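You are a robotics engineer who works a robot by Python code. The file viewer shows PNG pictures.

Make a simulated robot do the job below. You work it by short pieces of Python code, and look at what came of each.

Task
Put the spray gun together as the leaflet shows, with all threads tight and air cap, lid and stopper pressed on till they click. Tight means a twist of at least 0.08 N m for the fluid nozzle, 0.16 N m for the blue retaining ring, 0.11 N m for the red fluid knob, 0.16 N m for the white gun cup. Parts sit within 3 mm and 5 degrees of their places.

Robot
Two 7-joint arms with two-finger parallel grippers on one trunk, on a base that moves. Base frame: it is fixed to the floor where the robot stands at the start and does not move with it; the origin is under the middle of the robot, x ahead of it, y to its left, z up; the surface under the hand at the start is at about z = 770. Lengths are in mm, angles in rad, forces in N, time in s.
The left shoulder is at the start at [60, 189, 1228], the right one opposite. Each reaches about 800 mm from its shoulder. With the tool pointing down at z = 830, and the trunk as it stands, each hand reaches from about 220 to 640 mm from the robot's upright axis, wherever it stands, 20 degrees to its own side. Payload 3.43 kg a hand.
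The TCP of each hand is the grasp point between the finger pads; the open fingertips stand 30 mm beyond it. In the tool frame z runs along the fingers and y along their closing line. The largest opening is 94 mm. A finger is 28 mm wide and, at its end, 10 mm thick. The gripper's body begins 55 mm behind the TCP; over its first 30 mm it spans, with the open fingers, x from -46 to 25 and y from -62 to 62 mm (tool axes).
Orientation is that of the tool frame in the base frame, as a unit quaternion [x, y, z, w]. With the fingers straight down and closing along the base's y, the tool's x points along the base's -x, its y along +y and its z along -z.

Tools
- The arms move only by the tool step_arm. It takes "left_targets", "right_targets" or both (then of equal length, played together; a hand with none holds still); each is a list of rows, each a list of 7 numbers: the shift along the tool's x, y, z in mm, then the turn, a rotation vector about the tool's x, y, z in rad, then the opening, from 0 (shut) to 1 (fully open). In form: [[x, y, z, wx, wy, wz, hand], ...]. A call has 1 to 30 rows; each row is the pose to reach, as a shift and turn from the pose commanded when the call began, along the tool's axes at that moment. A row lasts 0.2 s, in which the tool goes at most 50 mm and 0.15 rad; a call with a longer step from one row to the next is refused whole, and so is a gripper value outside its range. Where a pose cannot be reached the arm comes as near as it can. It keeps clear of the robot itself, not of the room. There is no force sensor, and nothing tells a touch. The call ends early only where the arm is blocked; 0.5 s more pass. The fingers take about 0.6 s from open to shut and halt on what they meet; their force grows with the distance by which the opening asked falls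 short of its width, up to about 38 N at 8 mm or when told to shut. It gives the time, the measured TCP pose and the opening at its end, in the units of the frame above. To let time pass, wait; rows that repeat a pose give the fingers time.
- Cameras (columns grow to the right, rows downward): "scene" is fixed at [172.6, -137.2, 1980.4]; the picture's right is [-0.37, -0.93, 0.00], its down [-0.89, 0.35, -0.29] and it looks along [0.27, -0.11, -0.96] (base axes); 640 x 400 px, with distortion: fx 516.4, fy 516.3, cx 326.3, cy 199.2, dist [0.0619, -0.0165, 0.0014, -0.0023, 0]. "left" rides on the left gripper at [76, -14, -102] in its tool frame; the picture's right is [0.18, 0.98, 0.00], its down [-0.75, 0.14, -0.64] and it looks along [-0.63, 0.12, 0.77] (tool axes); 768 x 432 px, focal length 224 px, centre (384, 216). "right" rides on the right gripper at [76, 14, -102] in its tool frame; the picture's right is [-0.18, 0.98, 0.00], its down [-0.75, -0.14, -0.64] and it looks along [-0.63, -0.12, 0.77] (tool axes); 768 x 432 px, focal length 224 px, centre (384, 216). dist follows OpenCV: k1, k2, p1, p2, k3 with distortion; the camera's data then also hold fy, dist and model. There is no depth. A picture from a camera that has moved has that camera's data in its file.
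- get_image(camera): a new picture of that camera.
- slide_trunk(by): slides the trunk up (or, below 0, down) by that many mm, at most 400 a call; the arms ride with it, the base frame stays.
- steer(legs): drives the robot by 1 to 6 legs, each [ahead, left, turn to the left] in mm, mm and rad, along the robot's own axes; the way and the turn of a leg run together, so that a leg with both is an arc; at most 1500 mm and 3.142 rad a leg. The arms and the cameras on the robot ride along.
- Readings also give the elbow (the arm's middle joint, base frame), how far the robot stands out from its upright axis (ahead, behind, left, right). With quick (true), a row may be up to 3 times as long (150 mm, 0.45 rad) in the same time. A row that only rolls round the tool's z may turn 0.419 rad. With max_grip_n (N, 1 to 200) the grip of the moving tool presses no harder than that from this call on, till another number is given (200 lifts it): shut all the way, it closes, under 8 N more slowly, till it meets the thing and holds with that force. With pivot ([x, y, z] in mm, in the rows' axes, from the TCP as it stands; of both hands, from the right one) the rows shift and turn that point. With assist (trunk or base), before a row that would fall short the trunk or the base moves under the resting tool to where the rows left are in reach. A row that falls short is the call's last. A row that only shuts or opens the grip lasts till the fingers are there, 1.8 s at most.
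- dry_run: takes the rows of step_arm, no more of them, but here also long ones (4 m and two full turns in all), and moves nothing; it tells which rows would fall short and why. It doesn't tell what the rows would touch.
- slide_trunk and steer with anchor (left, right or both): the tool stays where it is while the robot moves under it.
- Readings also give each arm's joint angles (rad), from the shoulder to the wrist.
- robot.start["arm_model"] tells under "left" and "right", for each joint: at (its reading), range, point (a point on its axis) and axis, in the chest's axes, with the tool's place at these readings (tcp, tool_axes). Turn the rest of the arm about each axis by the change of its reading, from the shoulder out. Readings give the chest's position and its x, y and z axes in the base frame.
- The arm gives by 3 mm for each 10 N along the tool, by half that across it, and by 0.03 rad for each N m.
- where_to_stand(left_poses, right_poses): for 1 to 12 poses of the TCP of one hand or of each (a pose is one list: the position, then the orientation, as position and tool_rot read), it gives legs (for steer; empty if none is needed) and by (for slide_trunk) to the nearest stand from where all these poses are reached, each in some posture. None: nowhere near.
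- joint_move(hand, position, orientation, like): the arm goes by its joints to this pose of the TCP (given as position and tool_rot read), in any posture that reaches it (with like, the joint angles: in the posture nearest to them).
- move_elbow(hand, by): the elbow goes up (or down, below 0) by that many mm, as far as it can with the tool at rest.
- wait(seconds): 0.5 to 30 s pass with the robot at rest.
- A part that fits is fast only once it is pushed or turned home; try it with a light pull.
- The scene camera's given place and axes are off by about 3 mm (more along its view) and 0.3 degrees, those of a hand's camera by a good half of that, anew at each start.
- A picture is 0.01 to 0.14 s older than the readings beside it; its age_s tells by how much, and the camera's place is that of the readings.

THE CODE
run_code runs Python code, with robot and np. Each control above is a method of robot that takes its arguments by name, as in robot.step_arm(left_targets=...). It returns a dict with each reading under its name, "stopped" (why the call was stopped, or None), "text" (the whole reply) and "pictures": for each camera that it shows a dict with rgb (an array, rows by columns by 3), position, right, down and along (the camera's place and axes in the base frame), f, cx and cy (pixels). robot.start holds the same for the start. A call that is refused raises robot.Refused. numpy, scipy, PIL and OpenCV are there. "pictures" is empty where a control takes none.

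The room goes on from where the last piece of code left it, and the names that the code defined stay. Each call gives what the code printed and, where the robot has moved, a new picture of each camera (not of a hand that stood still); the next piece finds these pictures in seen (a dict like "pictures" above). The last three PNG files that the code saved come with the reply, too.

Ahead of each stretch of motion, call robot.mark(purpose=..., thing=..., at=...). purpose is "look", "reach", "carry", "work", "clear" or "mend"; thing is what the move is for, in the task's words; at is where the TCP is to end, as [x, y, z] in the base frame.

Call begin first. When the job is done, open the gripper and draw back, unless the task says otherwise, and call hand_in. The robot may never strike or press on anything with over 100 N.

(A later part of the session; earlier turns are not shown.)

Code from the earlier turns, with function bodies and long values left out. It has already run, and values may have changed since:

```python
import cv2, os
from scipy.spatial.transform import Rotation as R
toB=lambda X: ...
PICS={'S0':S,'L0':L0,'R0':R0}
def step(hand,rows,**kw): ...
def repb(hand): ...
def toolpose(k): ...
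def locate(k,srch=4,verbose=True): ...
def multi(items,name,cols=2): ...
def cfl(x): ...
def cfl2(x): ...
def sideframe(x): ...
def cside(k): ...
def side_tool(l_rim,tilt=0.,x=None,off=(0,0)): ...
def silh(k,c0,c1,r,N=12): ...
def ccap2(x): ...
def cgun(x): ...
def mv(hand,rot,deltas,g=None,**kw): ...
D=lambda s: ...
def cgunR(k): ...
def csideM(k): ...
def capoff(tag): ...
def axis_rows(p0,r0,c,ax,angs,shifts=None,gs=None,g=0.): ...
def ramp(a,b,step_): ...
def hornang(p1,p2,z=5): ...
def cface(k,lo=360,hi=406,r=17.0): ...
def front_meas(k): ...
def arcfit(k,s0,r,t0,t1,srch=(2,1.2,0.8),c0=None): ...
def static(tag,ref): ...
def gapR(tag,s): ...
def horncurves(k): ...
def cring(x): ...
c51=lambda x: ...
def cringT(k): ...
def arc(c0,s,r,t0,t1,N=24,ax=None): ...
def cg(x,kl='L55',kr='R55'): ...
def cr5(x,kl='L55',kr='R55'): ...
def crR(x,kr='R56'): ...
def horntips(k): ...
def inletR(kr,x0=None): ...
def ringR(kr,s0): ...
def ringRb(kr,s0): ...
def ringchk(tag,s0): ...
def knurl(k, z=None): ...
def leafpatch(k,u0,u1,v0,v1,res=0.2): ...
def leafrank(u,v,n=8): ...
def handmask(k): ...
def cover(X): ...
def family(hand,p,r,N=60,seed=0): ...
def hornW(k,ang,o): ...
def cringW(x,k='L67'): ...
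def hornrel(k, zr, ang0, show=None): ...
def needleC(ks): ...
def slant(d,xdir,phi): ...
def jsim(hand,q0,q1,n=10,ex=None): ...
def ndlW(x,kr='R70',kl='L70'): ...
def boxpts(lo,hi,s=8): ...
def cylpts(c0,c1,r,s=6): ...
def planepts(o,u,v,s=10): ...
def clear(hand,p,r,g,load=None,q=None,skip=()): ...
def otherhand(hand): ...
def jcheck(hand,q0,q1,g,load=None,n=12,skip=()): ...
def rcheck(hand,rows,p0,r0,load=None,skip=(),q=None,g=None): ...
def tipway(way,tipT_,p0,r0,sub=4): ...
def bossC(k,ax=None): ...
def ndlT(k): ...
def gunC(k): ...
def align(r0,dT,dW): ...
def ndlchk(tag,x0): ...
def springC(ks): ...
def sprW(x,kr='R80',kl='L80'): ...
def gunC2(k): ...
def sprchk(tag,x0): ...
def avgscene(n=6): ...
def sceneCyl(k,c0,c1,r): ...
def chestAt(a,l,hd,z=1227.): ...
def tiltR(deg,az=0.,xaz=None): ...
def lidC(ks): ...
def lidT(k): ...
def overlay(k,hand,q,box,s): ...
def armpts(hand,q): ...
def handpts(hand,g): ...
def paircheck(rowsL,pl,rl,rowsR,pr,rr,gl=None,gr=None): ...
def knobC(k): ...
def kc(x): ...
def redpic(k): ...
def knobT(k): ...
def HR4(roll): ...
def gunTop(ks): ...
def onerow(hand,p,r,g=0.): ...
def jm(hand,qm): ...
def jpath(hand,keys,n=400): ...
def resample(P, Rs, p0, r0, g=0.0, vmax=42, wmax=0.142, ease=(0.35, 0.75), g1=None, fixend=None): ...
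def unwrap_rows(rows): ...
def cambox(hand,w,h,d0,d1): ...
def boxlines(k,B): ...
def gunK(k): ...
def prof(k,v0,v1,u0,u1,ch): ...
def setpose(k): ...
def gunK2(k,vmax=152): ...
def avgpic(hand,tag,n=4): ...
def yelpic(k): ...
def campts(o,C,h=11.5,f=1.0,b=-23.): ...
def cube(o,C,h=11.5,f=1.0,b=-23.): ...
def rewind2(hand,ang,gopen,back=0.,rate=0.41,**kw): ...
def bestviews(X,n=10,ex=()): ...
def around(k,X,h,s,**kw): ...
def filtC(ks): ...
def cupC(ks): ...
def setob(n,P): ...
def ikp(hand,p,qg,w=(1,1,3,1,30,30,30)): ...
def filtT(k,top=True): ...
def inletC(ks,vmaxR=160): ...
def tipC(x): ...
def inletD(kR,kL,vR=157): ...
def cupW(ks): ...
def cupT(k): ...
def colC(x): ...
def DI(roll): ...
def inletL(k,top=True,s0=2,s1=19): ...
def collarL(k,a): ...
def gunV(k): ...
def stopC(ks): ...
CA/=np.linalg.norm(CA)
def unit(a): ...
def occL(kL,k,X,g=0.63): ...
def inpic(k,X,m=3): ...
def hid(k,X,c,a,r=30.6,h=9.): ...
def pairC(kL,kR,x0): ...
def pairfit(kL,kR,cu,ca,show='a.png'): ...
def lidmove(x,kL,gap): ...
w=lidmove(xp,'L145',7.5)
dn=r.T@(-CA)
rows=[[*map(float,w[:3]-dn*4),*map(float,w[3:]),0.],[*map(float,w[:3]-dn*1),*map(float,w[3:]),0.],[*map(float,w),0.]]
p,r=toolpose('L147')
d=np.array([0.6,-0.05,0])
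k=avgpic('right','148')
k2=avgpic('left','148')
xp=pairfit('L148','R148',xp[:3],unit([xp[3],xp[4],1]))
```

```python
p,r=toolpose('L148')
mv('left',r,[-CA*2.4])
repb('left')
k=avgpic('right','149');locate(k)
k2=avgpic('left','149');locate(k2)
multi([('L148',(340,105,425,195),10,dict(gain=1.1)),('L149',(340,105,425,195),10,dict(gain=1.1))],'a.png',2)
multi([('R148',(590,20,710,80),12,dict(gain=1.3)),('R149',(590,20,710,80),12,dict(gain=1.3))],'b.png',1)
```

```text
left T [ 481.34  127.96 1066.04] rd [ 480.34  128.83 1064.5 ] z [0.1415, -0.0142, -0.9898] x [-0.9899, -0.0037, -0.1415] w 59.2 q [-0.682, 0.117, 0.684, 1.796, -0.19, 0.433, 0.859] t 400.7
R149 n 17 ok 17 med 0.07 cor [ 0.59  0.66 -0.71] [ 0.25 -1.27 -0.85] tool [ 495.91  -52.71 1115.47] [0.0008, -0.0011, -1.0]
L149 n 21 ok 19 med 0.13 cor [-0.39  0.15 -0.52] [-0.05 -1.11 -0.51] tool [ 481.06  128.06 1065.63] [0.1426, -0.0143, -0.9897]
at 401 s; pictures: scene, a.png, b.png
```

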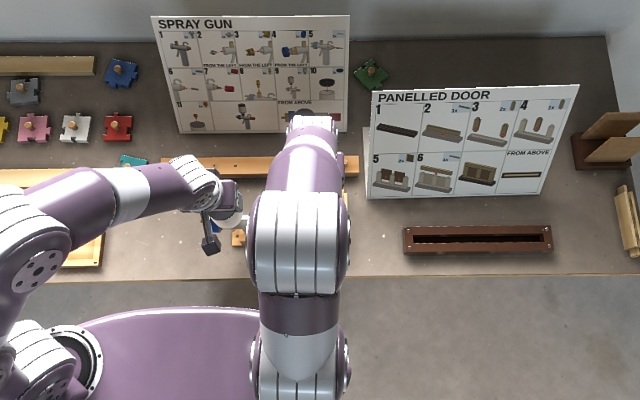

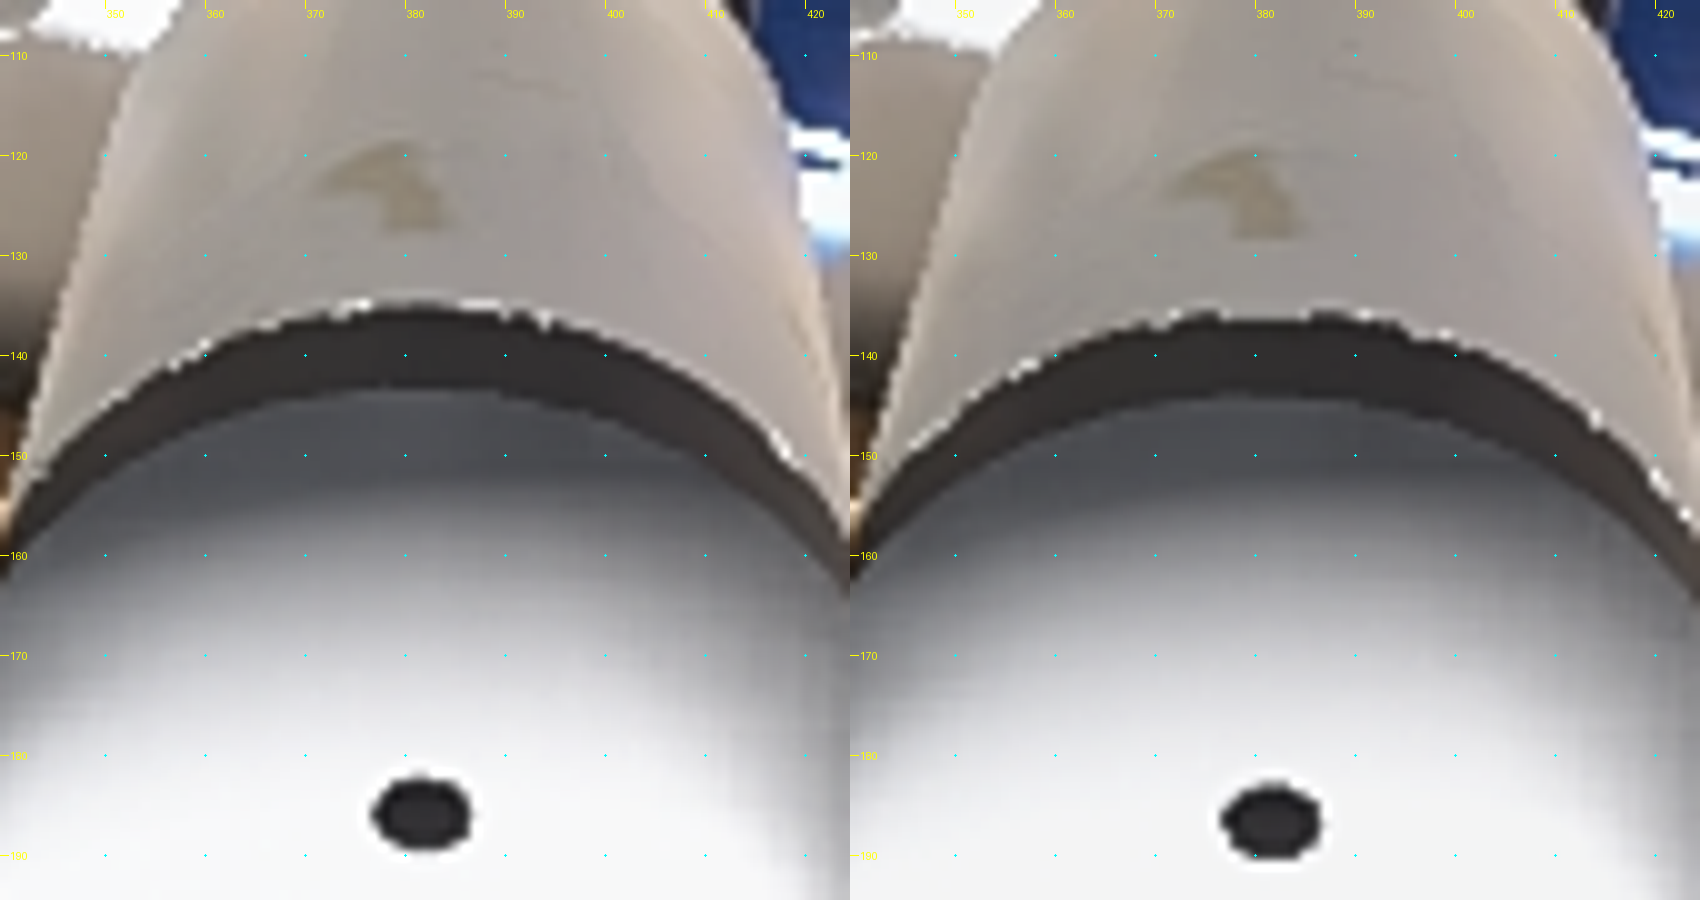

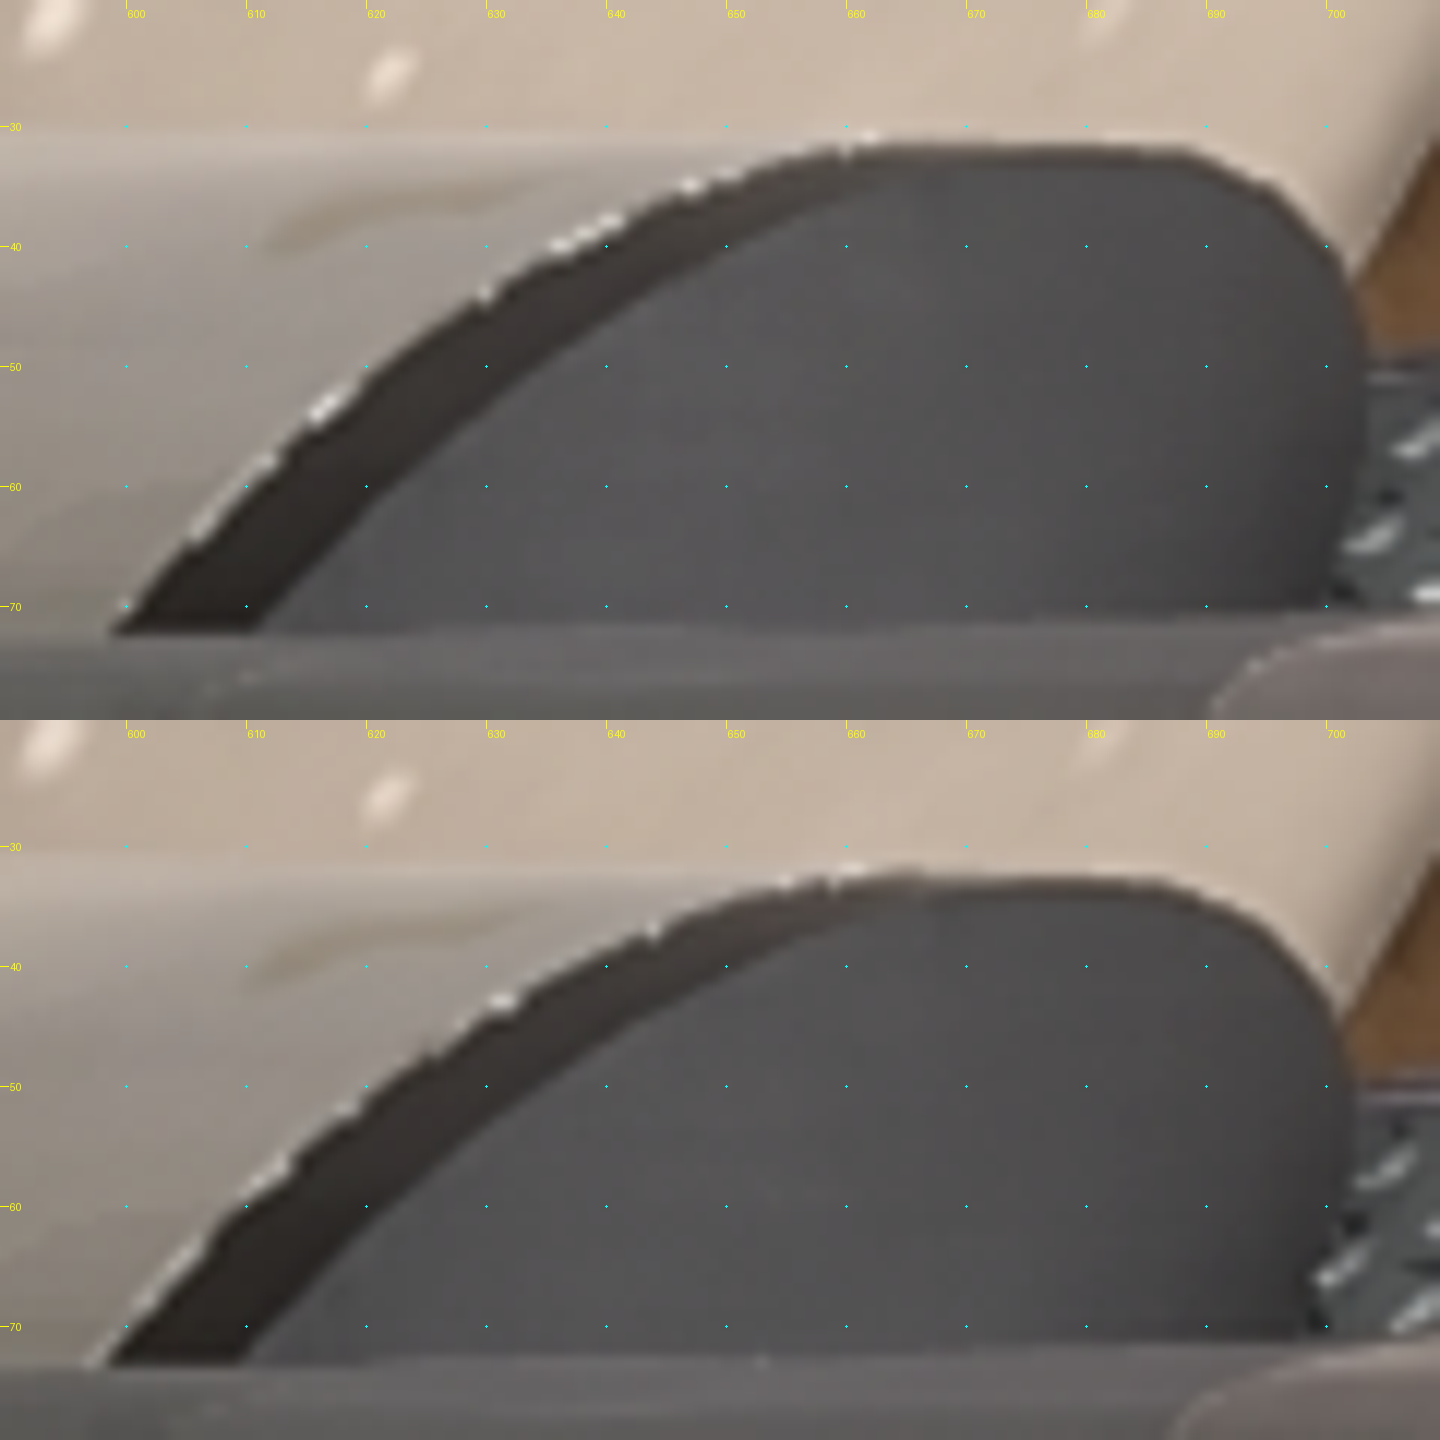

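```python
p,r=toolpose('L149')
mv('left',r,[CA*4.5,CA*9,CA*12.3])
repb('left')
k=avgpic('right','150');locate(k)
k2=avgpic('left','150');locate(k2)
multi([('L149',(335,85,430,200),8,dict(gain=1.1)),('L150',(335,85,430,200),8,dict(gain=1.1))],'a.png',2)
multi([('R149',(430,10,730,130),5,dict(gain=1.3)),('R150',(430,10,730,130),5,dict(gain=1.3))],'b.png',1)
```

```text
left T [ 480.92  128.75 1071.97] rd [ 479.91  128.56 1070.6 ] z [0.1335, -0.0108, -0.991] x [-0.9911, -0.001, -0.1335] w 58.9 q [-0.682, 0.106, 0.672, 1.801, -0.175, 0.454, 0.841] t 401.8
R150 n 17 ok 17 med 0.08 cor [-0.01 -0.05 -0.44] [ 0.42 -0.49 -0.06] tool [ 497.14  -52.63 1115.68] [-0.0001, -0.0017, -1.0]
L150 n 24 ok 23 med 0.12 cor [-0.23 -0.24 -1.22] [-1.23 -0.49  0.76] tool [ 480.73  128.47 1070.78] [0.134, -0.0119, -0.9909]
at 402 s; pictures: scene, left, a.png, b.png
```

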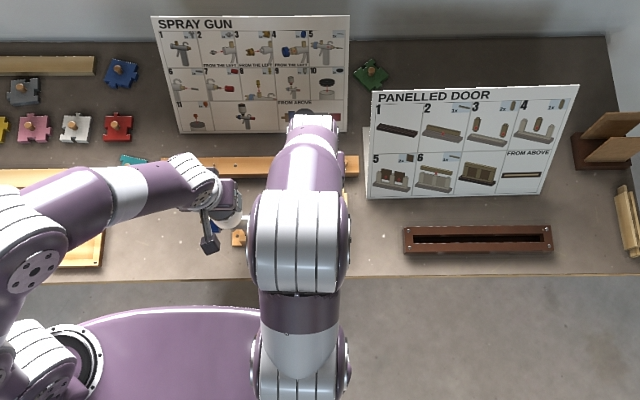

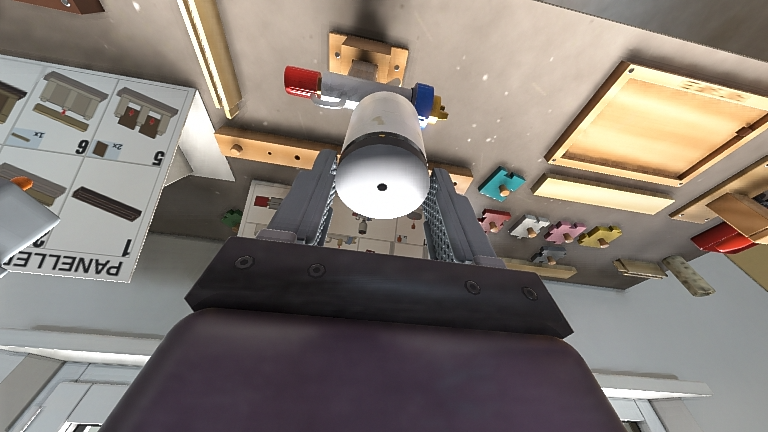

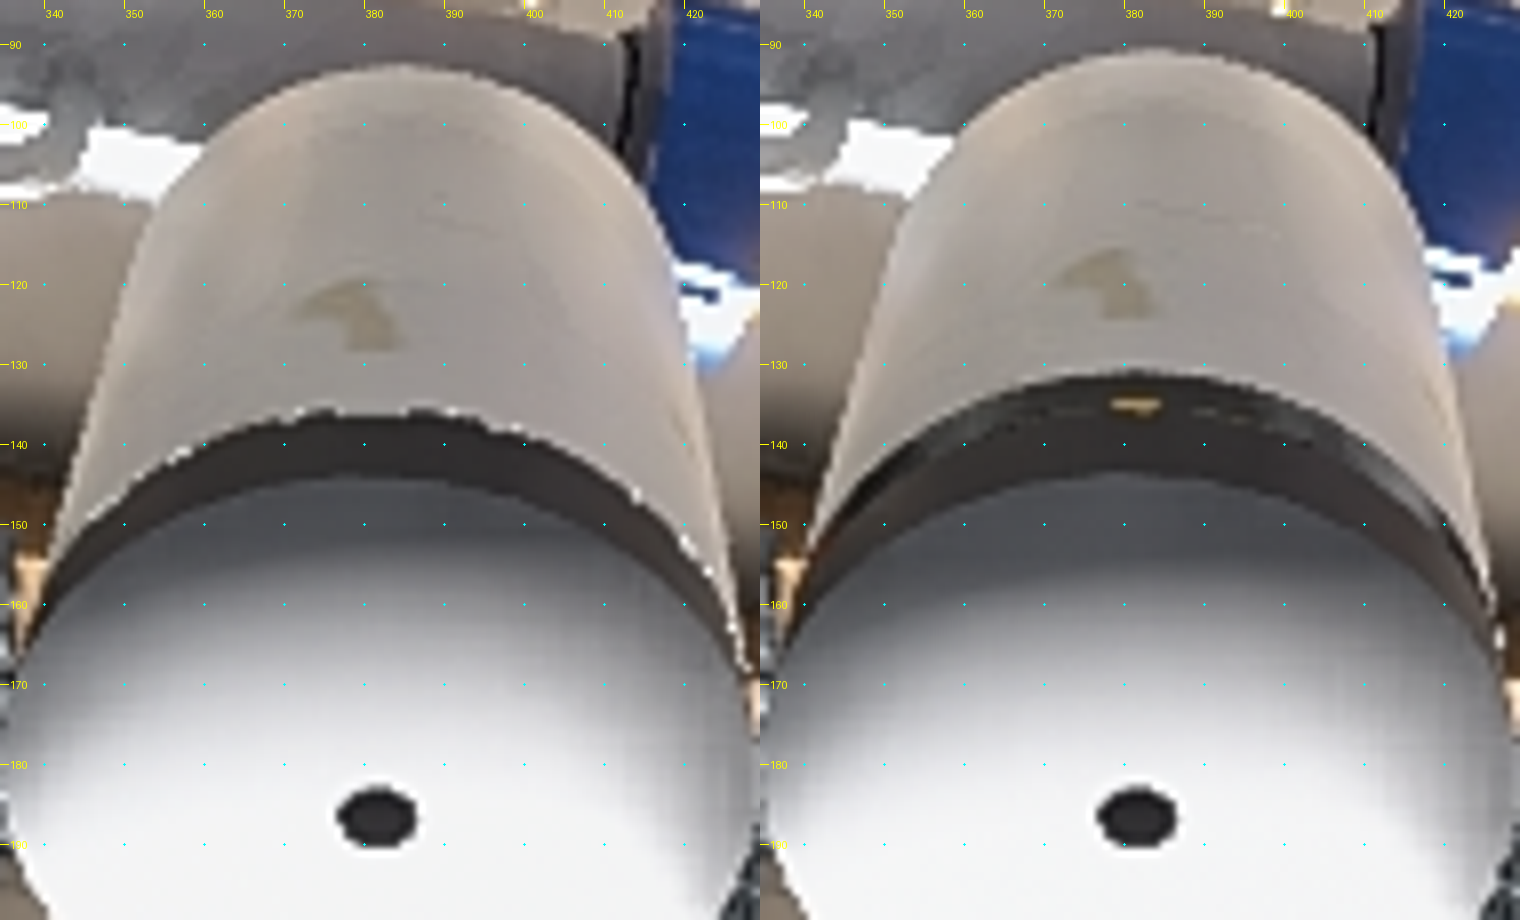

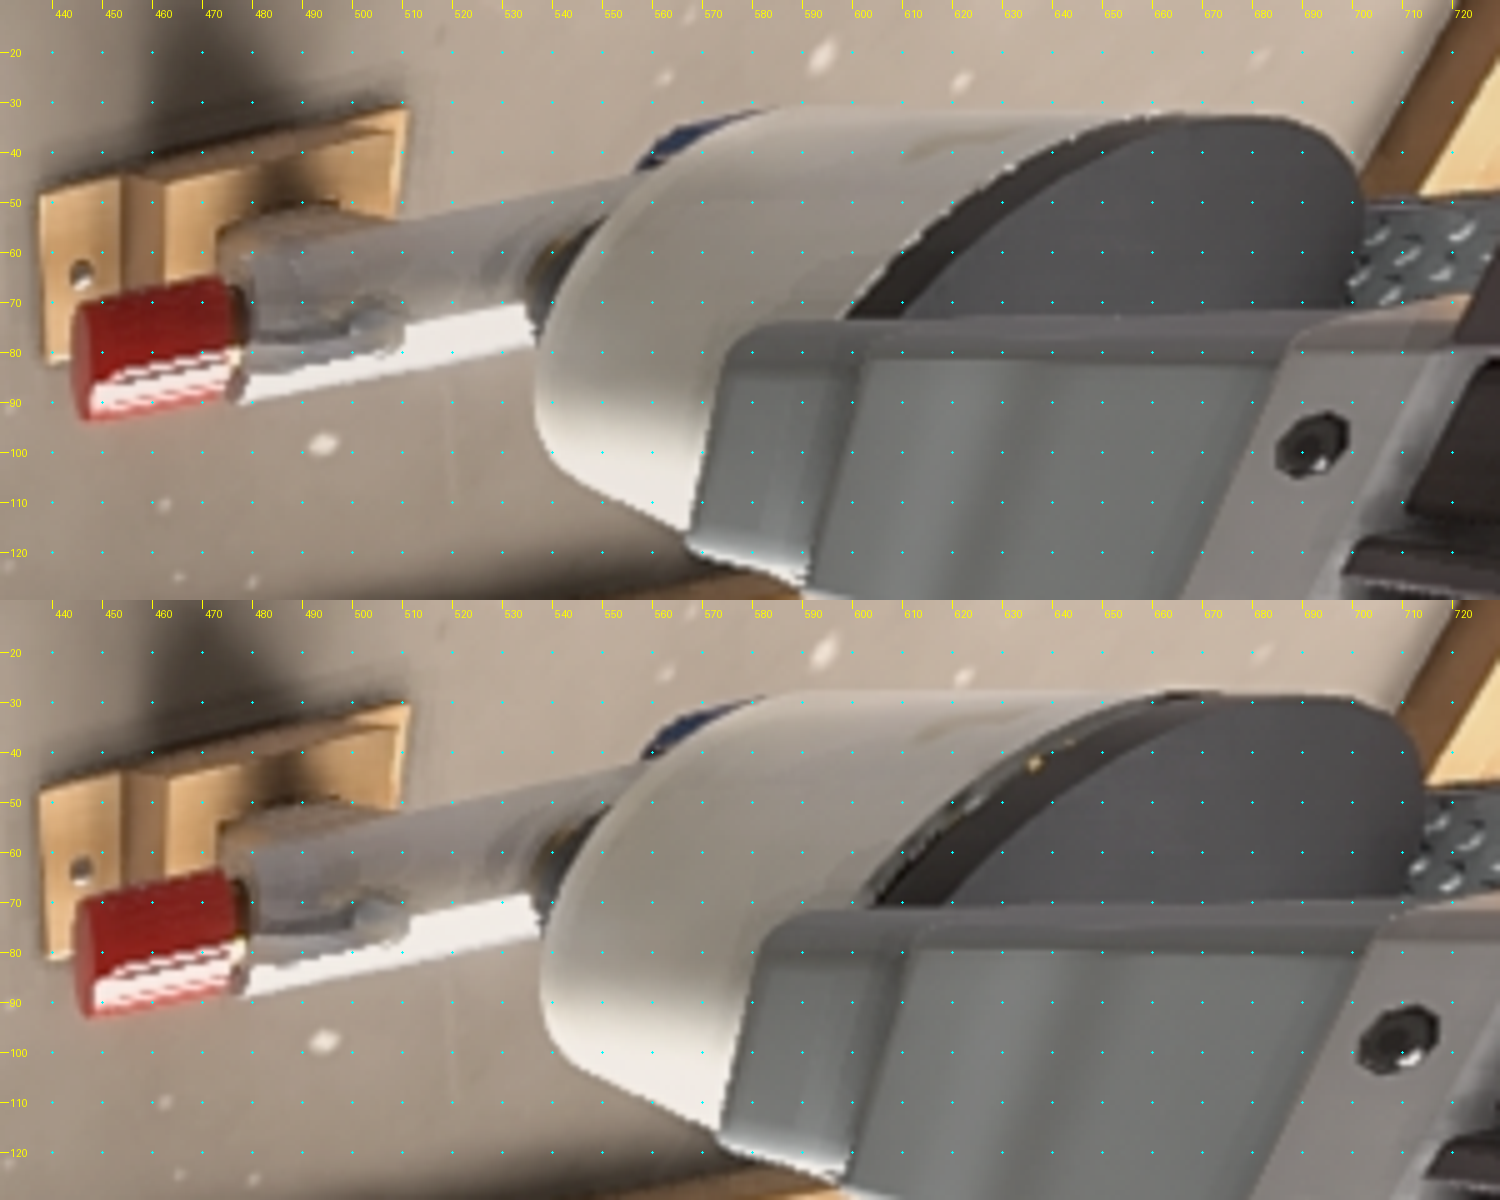

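```python
xp=pairfit('L150','R150',np.array([485.2,128,1036.2]),unit([0.003,0.008,1]),show='b.png')
p,r=toolpose('L150')
robot.mark(purpose='mend',thing='black lid',at=list(map(float,toB(p+CA*8))))
mv('left',r,[CA*3.5,CA*8])
repb('left')
k=avgpic('right','151');locate(k)
k2=avgpic('left','151');locate(k2)
xp=pairfit('L151','R151',xp[:3],unit([xp[3],xp[4],1]))
print(np.round(lidmove(xp,'L151',0),4))
```

```text
lid in tool [-1.289, 0.153, 20.24, -0.008, 0.127]
cup [ 484.57  128.13 1036.66] [0.0022, 0.0109] lid [ 484.74  128.32 1050.78] [-0.0107, 0.0029] lid0 [ 484.72  128.39 1050.89] [-0.007, 0.0038, 1.0]
left T [ 481.94  128.2  1077.8 ] rd [ 480.47  128.24 1076.7 ] z [0.1327, -0.0108, -0.9911] x [-0.9911, -0.0023, -0.1327] w 58.9 q [-0.681, 0.094, 0.66, 1.805, -0.168, 0.476, 0.831] t 402.5
R151 n 16 ok 16 med 0.07 cor [-0.03 -0.05 -0.46] [ 0.43 -0.54 -0.1 ] tool [ 497.18  -52.6  1115.43] [-0.0004, -0.0017, -1.0]
L151 n 23 ok 20 med 0.11 cor [-0.48 -0.02 -0.23] [ 0.15 -1.57  0.48] tool [ 481.59  128.24 1077.71] [0.1343, -0.0106, -0.9909]
lid in tool [-1.472, 0.191, 20.556, -0.01, 0.124]
cup [ 484.24  127.76 1036.96] [-0.0025, 0.0081] lid [ 485.4   128.2  1058.17] [-0.001, 0.002] lid0 [ 485.81  128.22 1057.54] [-0.0106, 0.0004, 0.9999]
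[ 2.84 -0.12 11.94  0.01 -0.   -0.  ]
at 403 s; pictures: scene, left, b.png, a.png
```

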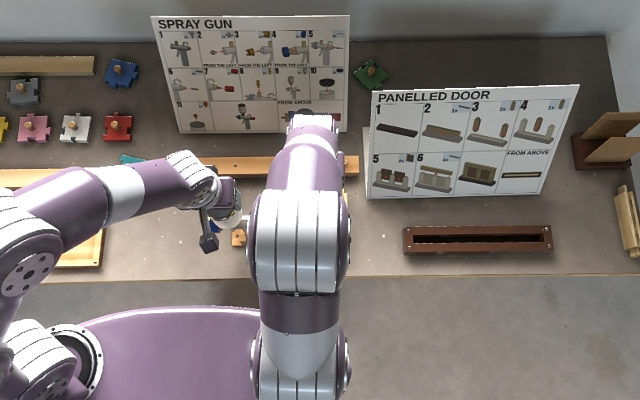

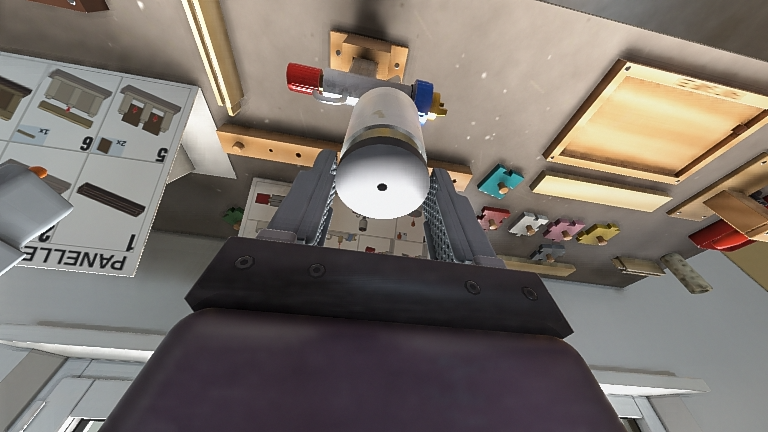

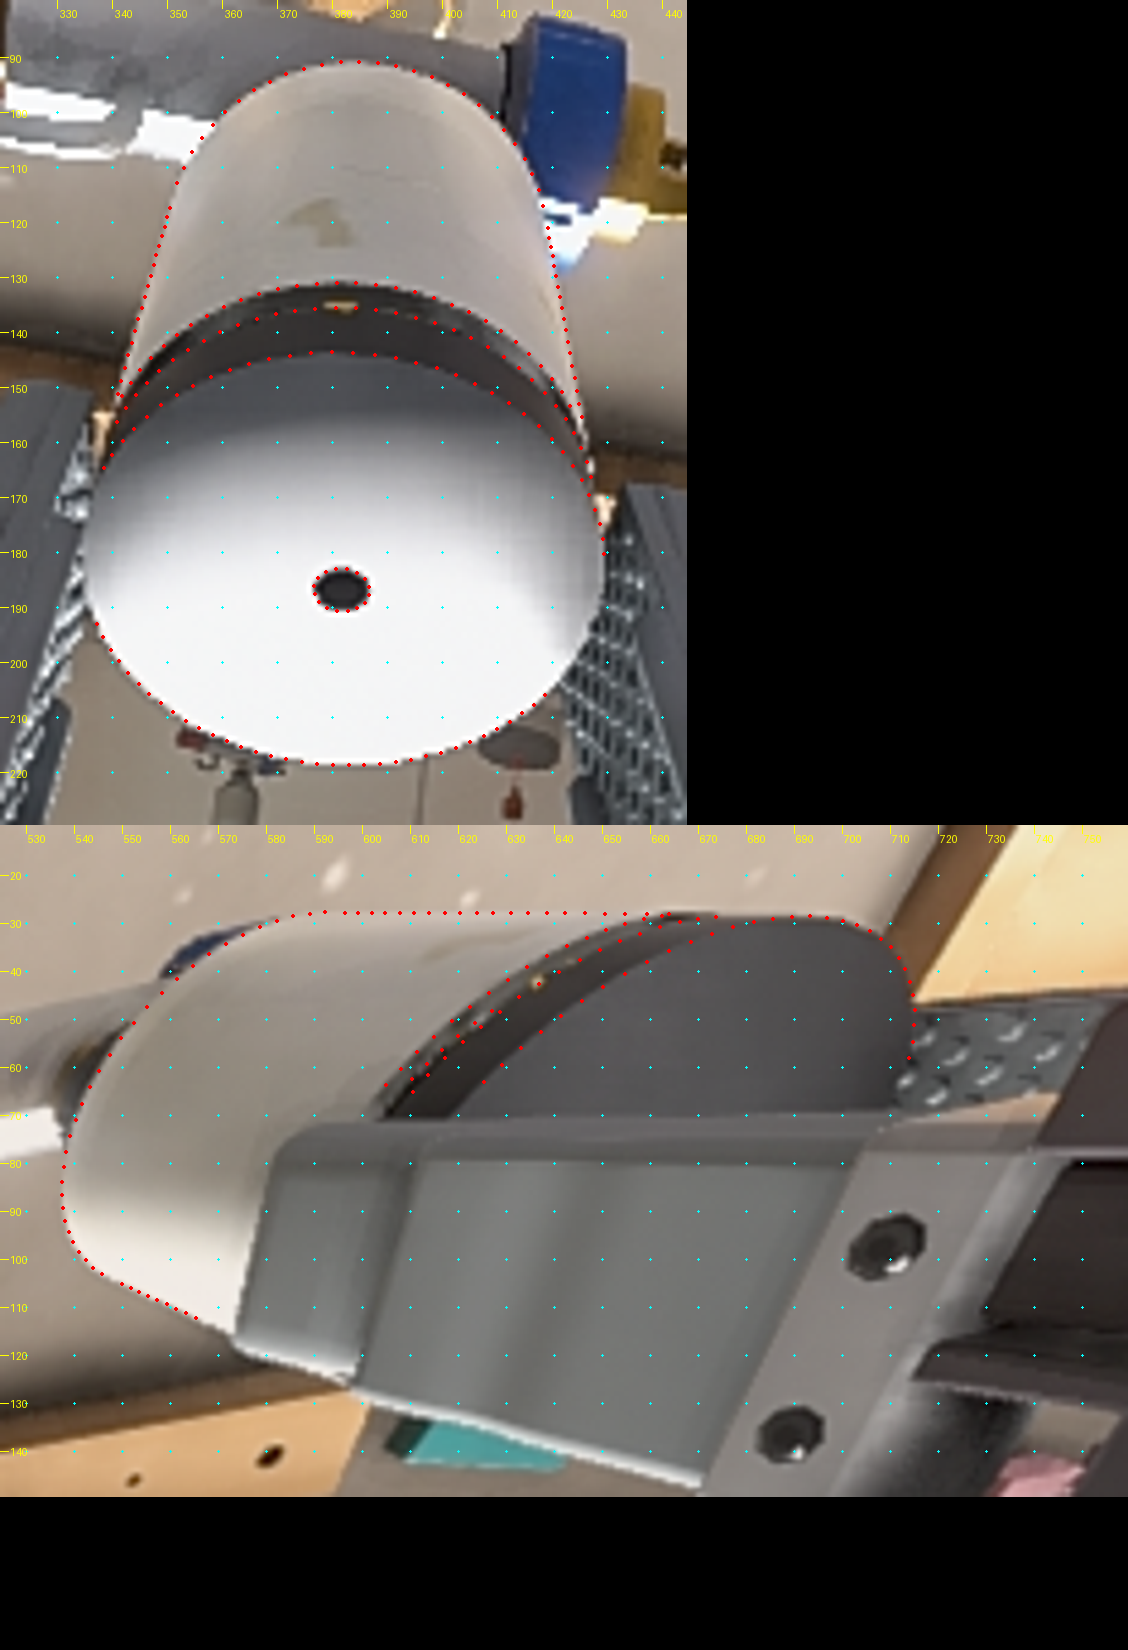

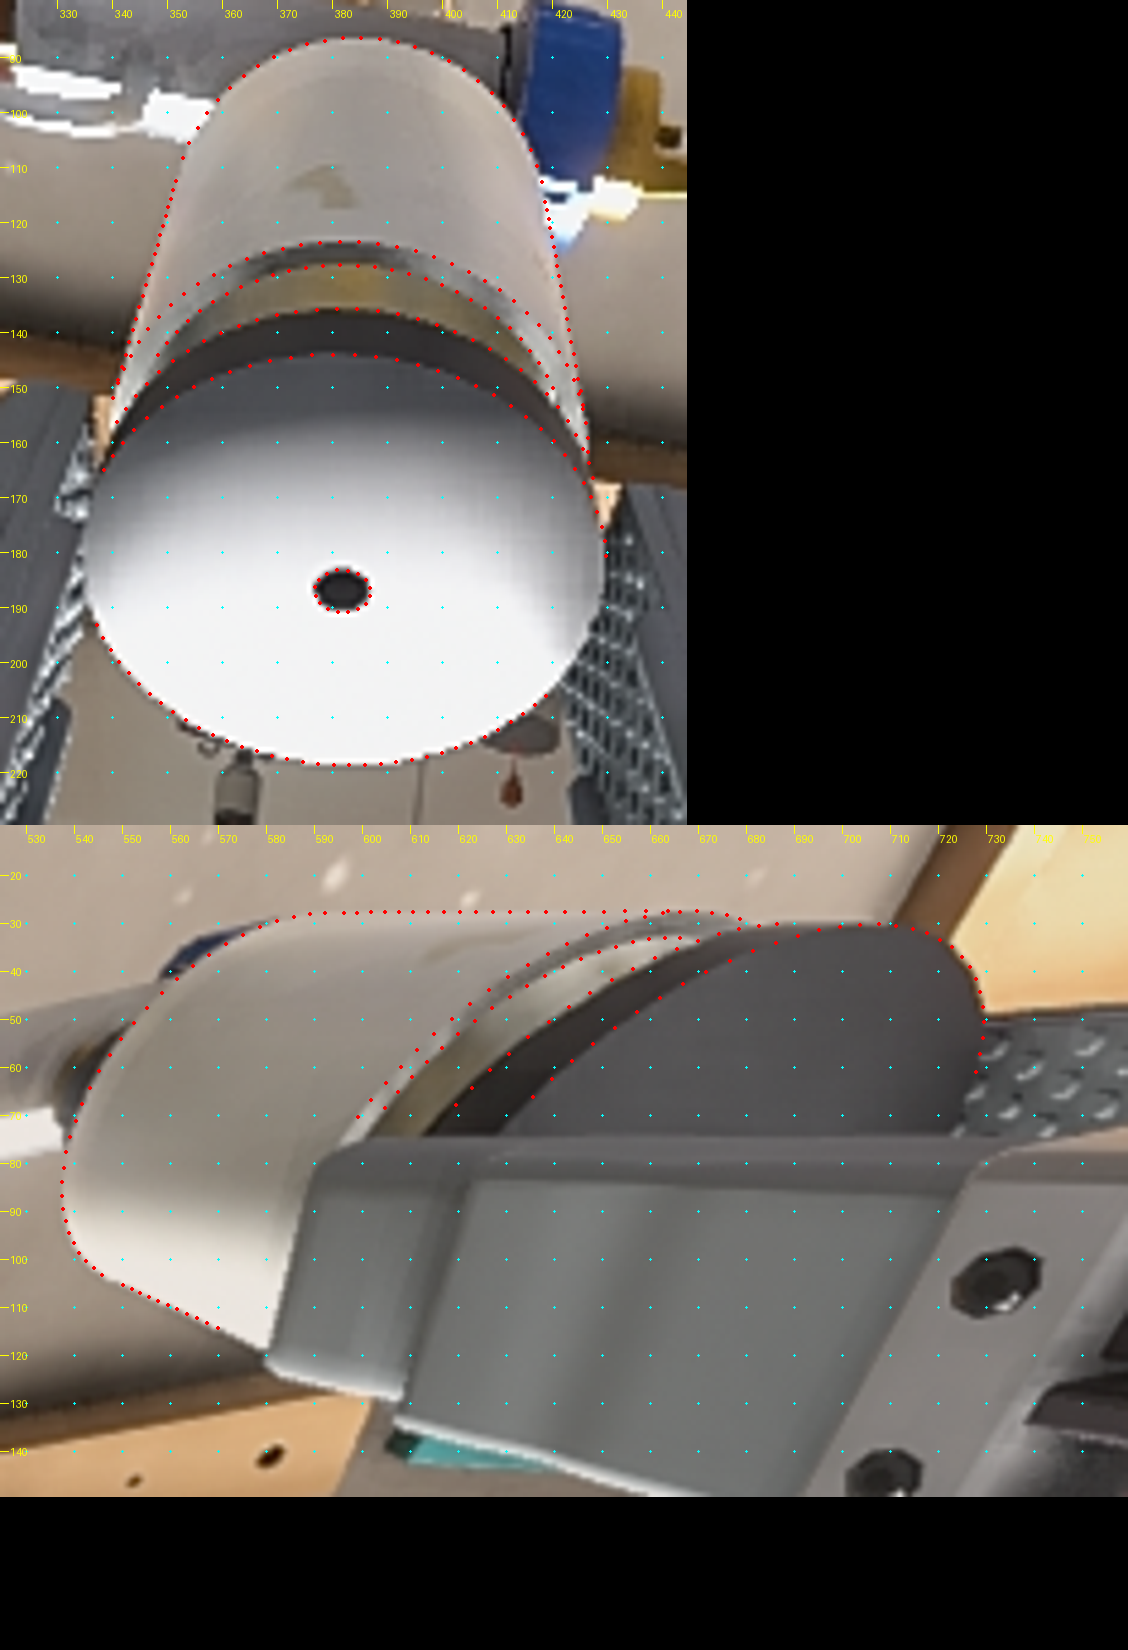

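```python
x=xp.copy();x[8:10]=[-0.005,0.002];x[3:5]=[-0.001,0.009]
w=lidmove(x,'L151',7.0);p,r=toolpose('L151');w[:3]+=r.T@np.array([0.5,0,0]);print(np.round(w,4))
dn=r.T@(-CA)
robot.mark(purpose='mend',thing='black lid',at=list(map(float,toB(p-CA*12))))
step('left',[[*map(float,w[:3]-dn*2),*map(float,w[3:]),0.],[*map(float,w),0.]],max_grip_n=22)
repb('left')
k=avgpic('right','152');locate(k)
k2=avgpic('left','152');locate(k2)
xp=pairfit('L152','R152',xp[:3],unit([xp[3],xp[4],1]))
print('offset lid-cup',xp[5:8]-xp[:3])
```

```text
[ 1.29 -0.1   5.06  0.01  0.   -0.  ]
left T [ 480.13  128.49 1074.27] rd [ 481.14  128.71 1071.4 ] z [0.1315, -0.0198, -0.9911] x [-0.9913, -0.0042, -0.1315] w 59.1 q [-0.677, 0.099, 0.668, 1.808, -0.159, 0.454, 0.824] t 403.2
R152 n 16 ok 16 med 0.07 cor [-0.07 -0.05 -0.45] [ 0.38 -0.58 -0.16] tool [ 497.35  -52.63 1115.34] [-0.0005, -0.0017, -1.0]
L152 n 21 ok 21 med 0.09 cor [ 0.64  0.   -1.49] [ 0.78 -0.89 -0.74] tool [ 480.85  128.5  1072.86] [0.1324, -0.0191, -0.991]
lid in tool [-1.399, 0.189, 20.426, -0.009, 0.125]
cup [ 484.43  127.95 1036.68] [-0.0009, 0.009] lid [ 484.77  128.26 1053.03] [-0.0044, 0.008] lid0 [ 484.94  128.3  1052.8 ] [-0.0074, 0.0105, 0.9999]
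offset lid-cup [ 0.34  0.31 16.35]
at 403 s; pictures: scene, left, a.png
```

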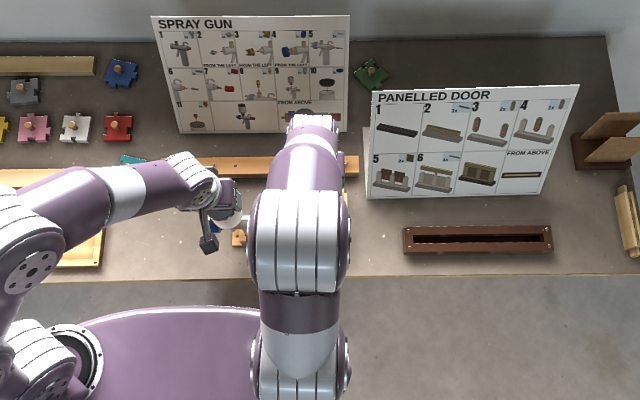

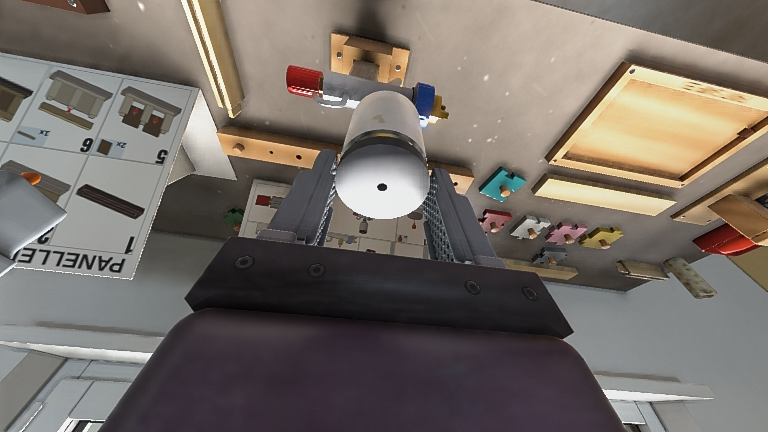

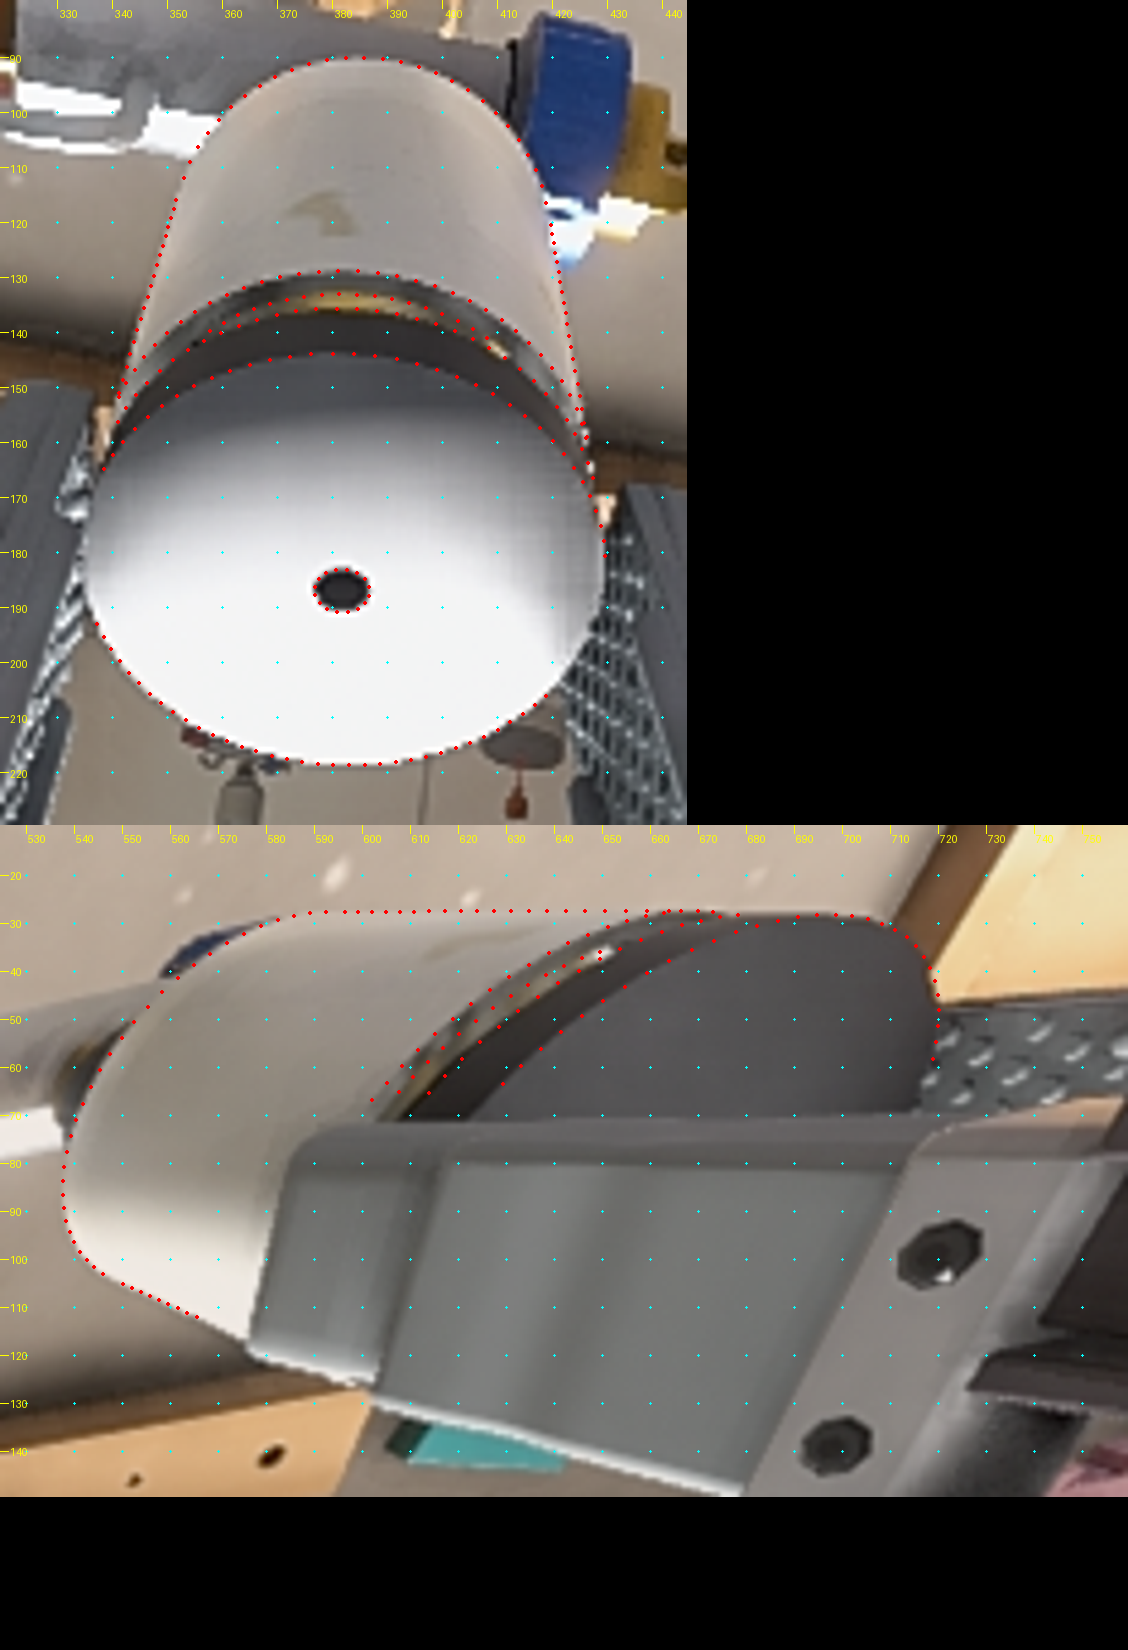

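```python
def track(ref,k,box,rng=14):
    u0,v0,u1,v1=box
    f=lambda kk:PICS[kk]['rgb'].astype(np.float32)
    g=lambda a,yel:(a[...,0]+a[...,1]-2*a[...,2]) if yel else a.sum(2)
    yel=box[1]<150
    A=g(f(ref),yel);B=g(f(k),yel);s=8
    T=cv2.resize(A[v0:v1,u0:u1],None,fx=s,fy=s,interpolation=cv2.INTER_CUBIC)
    I=cv2.resize(B[v0-rng:v1+3,u0-4:u1+4],None,fx=s,fy=s,interpolation=cv2.INTER_CUBIC)
    m=cv2.matchTemplate(I,T,cv2.TM_CCOEFF_NORMED);j,i=np.unravel_index(m.argmax(),m.shape)
    return np.array([i/s-4,j/s-rng]),m.max()
def rel(k):
    a,qa=track('L149',k,(369,116,389,131),9);b,qb=track('L149',k,(373,179,391,194),4)
    return np.round(b-a,2),round(float(qa),2)
for kk in ('L146','L147','L148','L149','L150','L152'): print(kk,rel(kk),np.round(toolpose(kk)[0],2))
p,r=toolpose('L152');z0=p[2];cmd=0;n=153
log=[]
for dz in (4.0,2.0,1.5,1.5,2.0,2.0):
    mv('left',r,[-CA*dz+(np.array([-0.15,-0.2,0]) if cmd==0 else 0)]);cmd+=dz
    k2=avgpic('left',str(n),3);locate(k2,verbose=False);n+=1
    pp=toolpose(k2)[0];print(k2,'cmd z',round(z0-cmd,2),'tool',np.round(pp,2),'lag',round(pp[2]-(z0-cmd),2),'rel',rel(k2))
multi([('L%d'%i,(345,110,420,195),7,dict(gain=1.1,grid=False)) for i in range(153,159)],'a.png',3)
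```

```text
L146 (array([-1.88,  6.38]), 0.97) [ 482.47  127.59 1073.93]
L147 (array([0.12, 0.  ]), 0.99) [ 480.34  128.07 1067.94]
L148 (array([ 0.12, -0.38]), 0.99) [ 481.25  127.83 1066.39]
L149 (array([0., 0.]), 1.0) [ 481.06  128.06 1065.63]
L150 (array([0.62, 3.62]), 0.98) [ 480.73  128.47 1070.78]
L152 (array([0.  , 5.38]), 0.98) [ 480.85  128.5  1072.86]
L153 cmd z 1068.86 tool [ 481.    127.53 1068.97] lag 0.11 rel (array([-0.38,  2.5 ]), 0.98)
L154 cmd z 1066.86 tool [ 481.13  127.85 1066.49] lag -0.38 rel (array([-0.12,  1.25]), 0.99)
L155 cmd z 1065.36 tool [ 480.37  128.55 1066.66] lag 1.3 rel (array([0.12, 1.  ]), 0.98)
L156 cmd z 1063.86 tool [ 480.32  127.89 1066.27] lag 2.41 rel (array([0.12, 0.88]), 0.98)
L157 cmd z 1061.86 tool [ 480.3   128.15 1066.06] lag 4.2 rel (array([0.  , 0.88]), 0.99)
L158 cmd z 1059.86 tool [ 480.72  128.61 1065.62] lag 5.76 rel (array([ 0.62, -0.12]), 0.99)
at 406 s; pictures: scene, left, a.png
```

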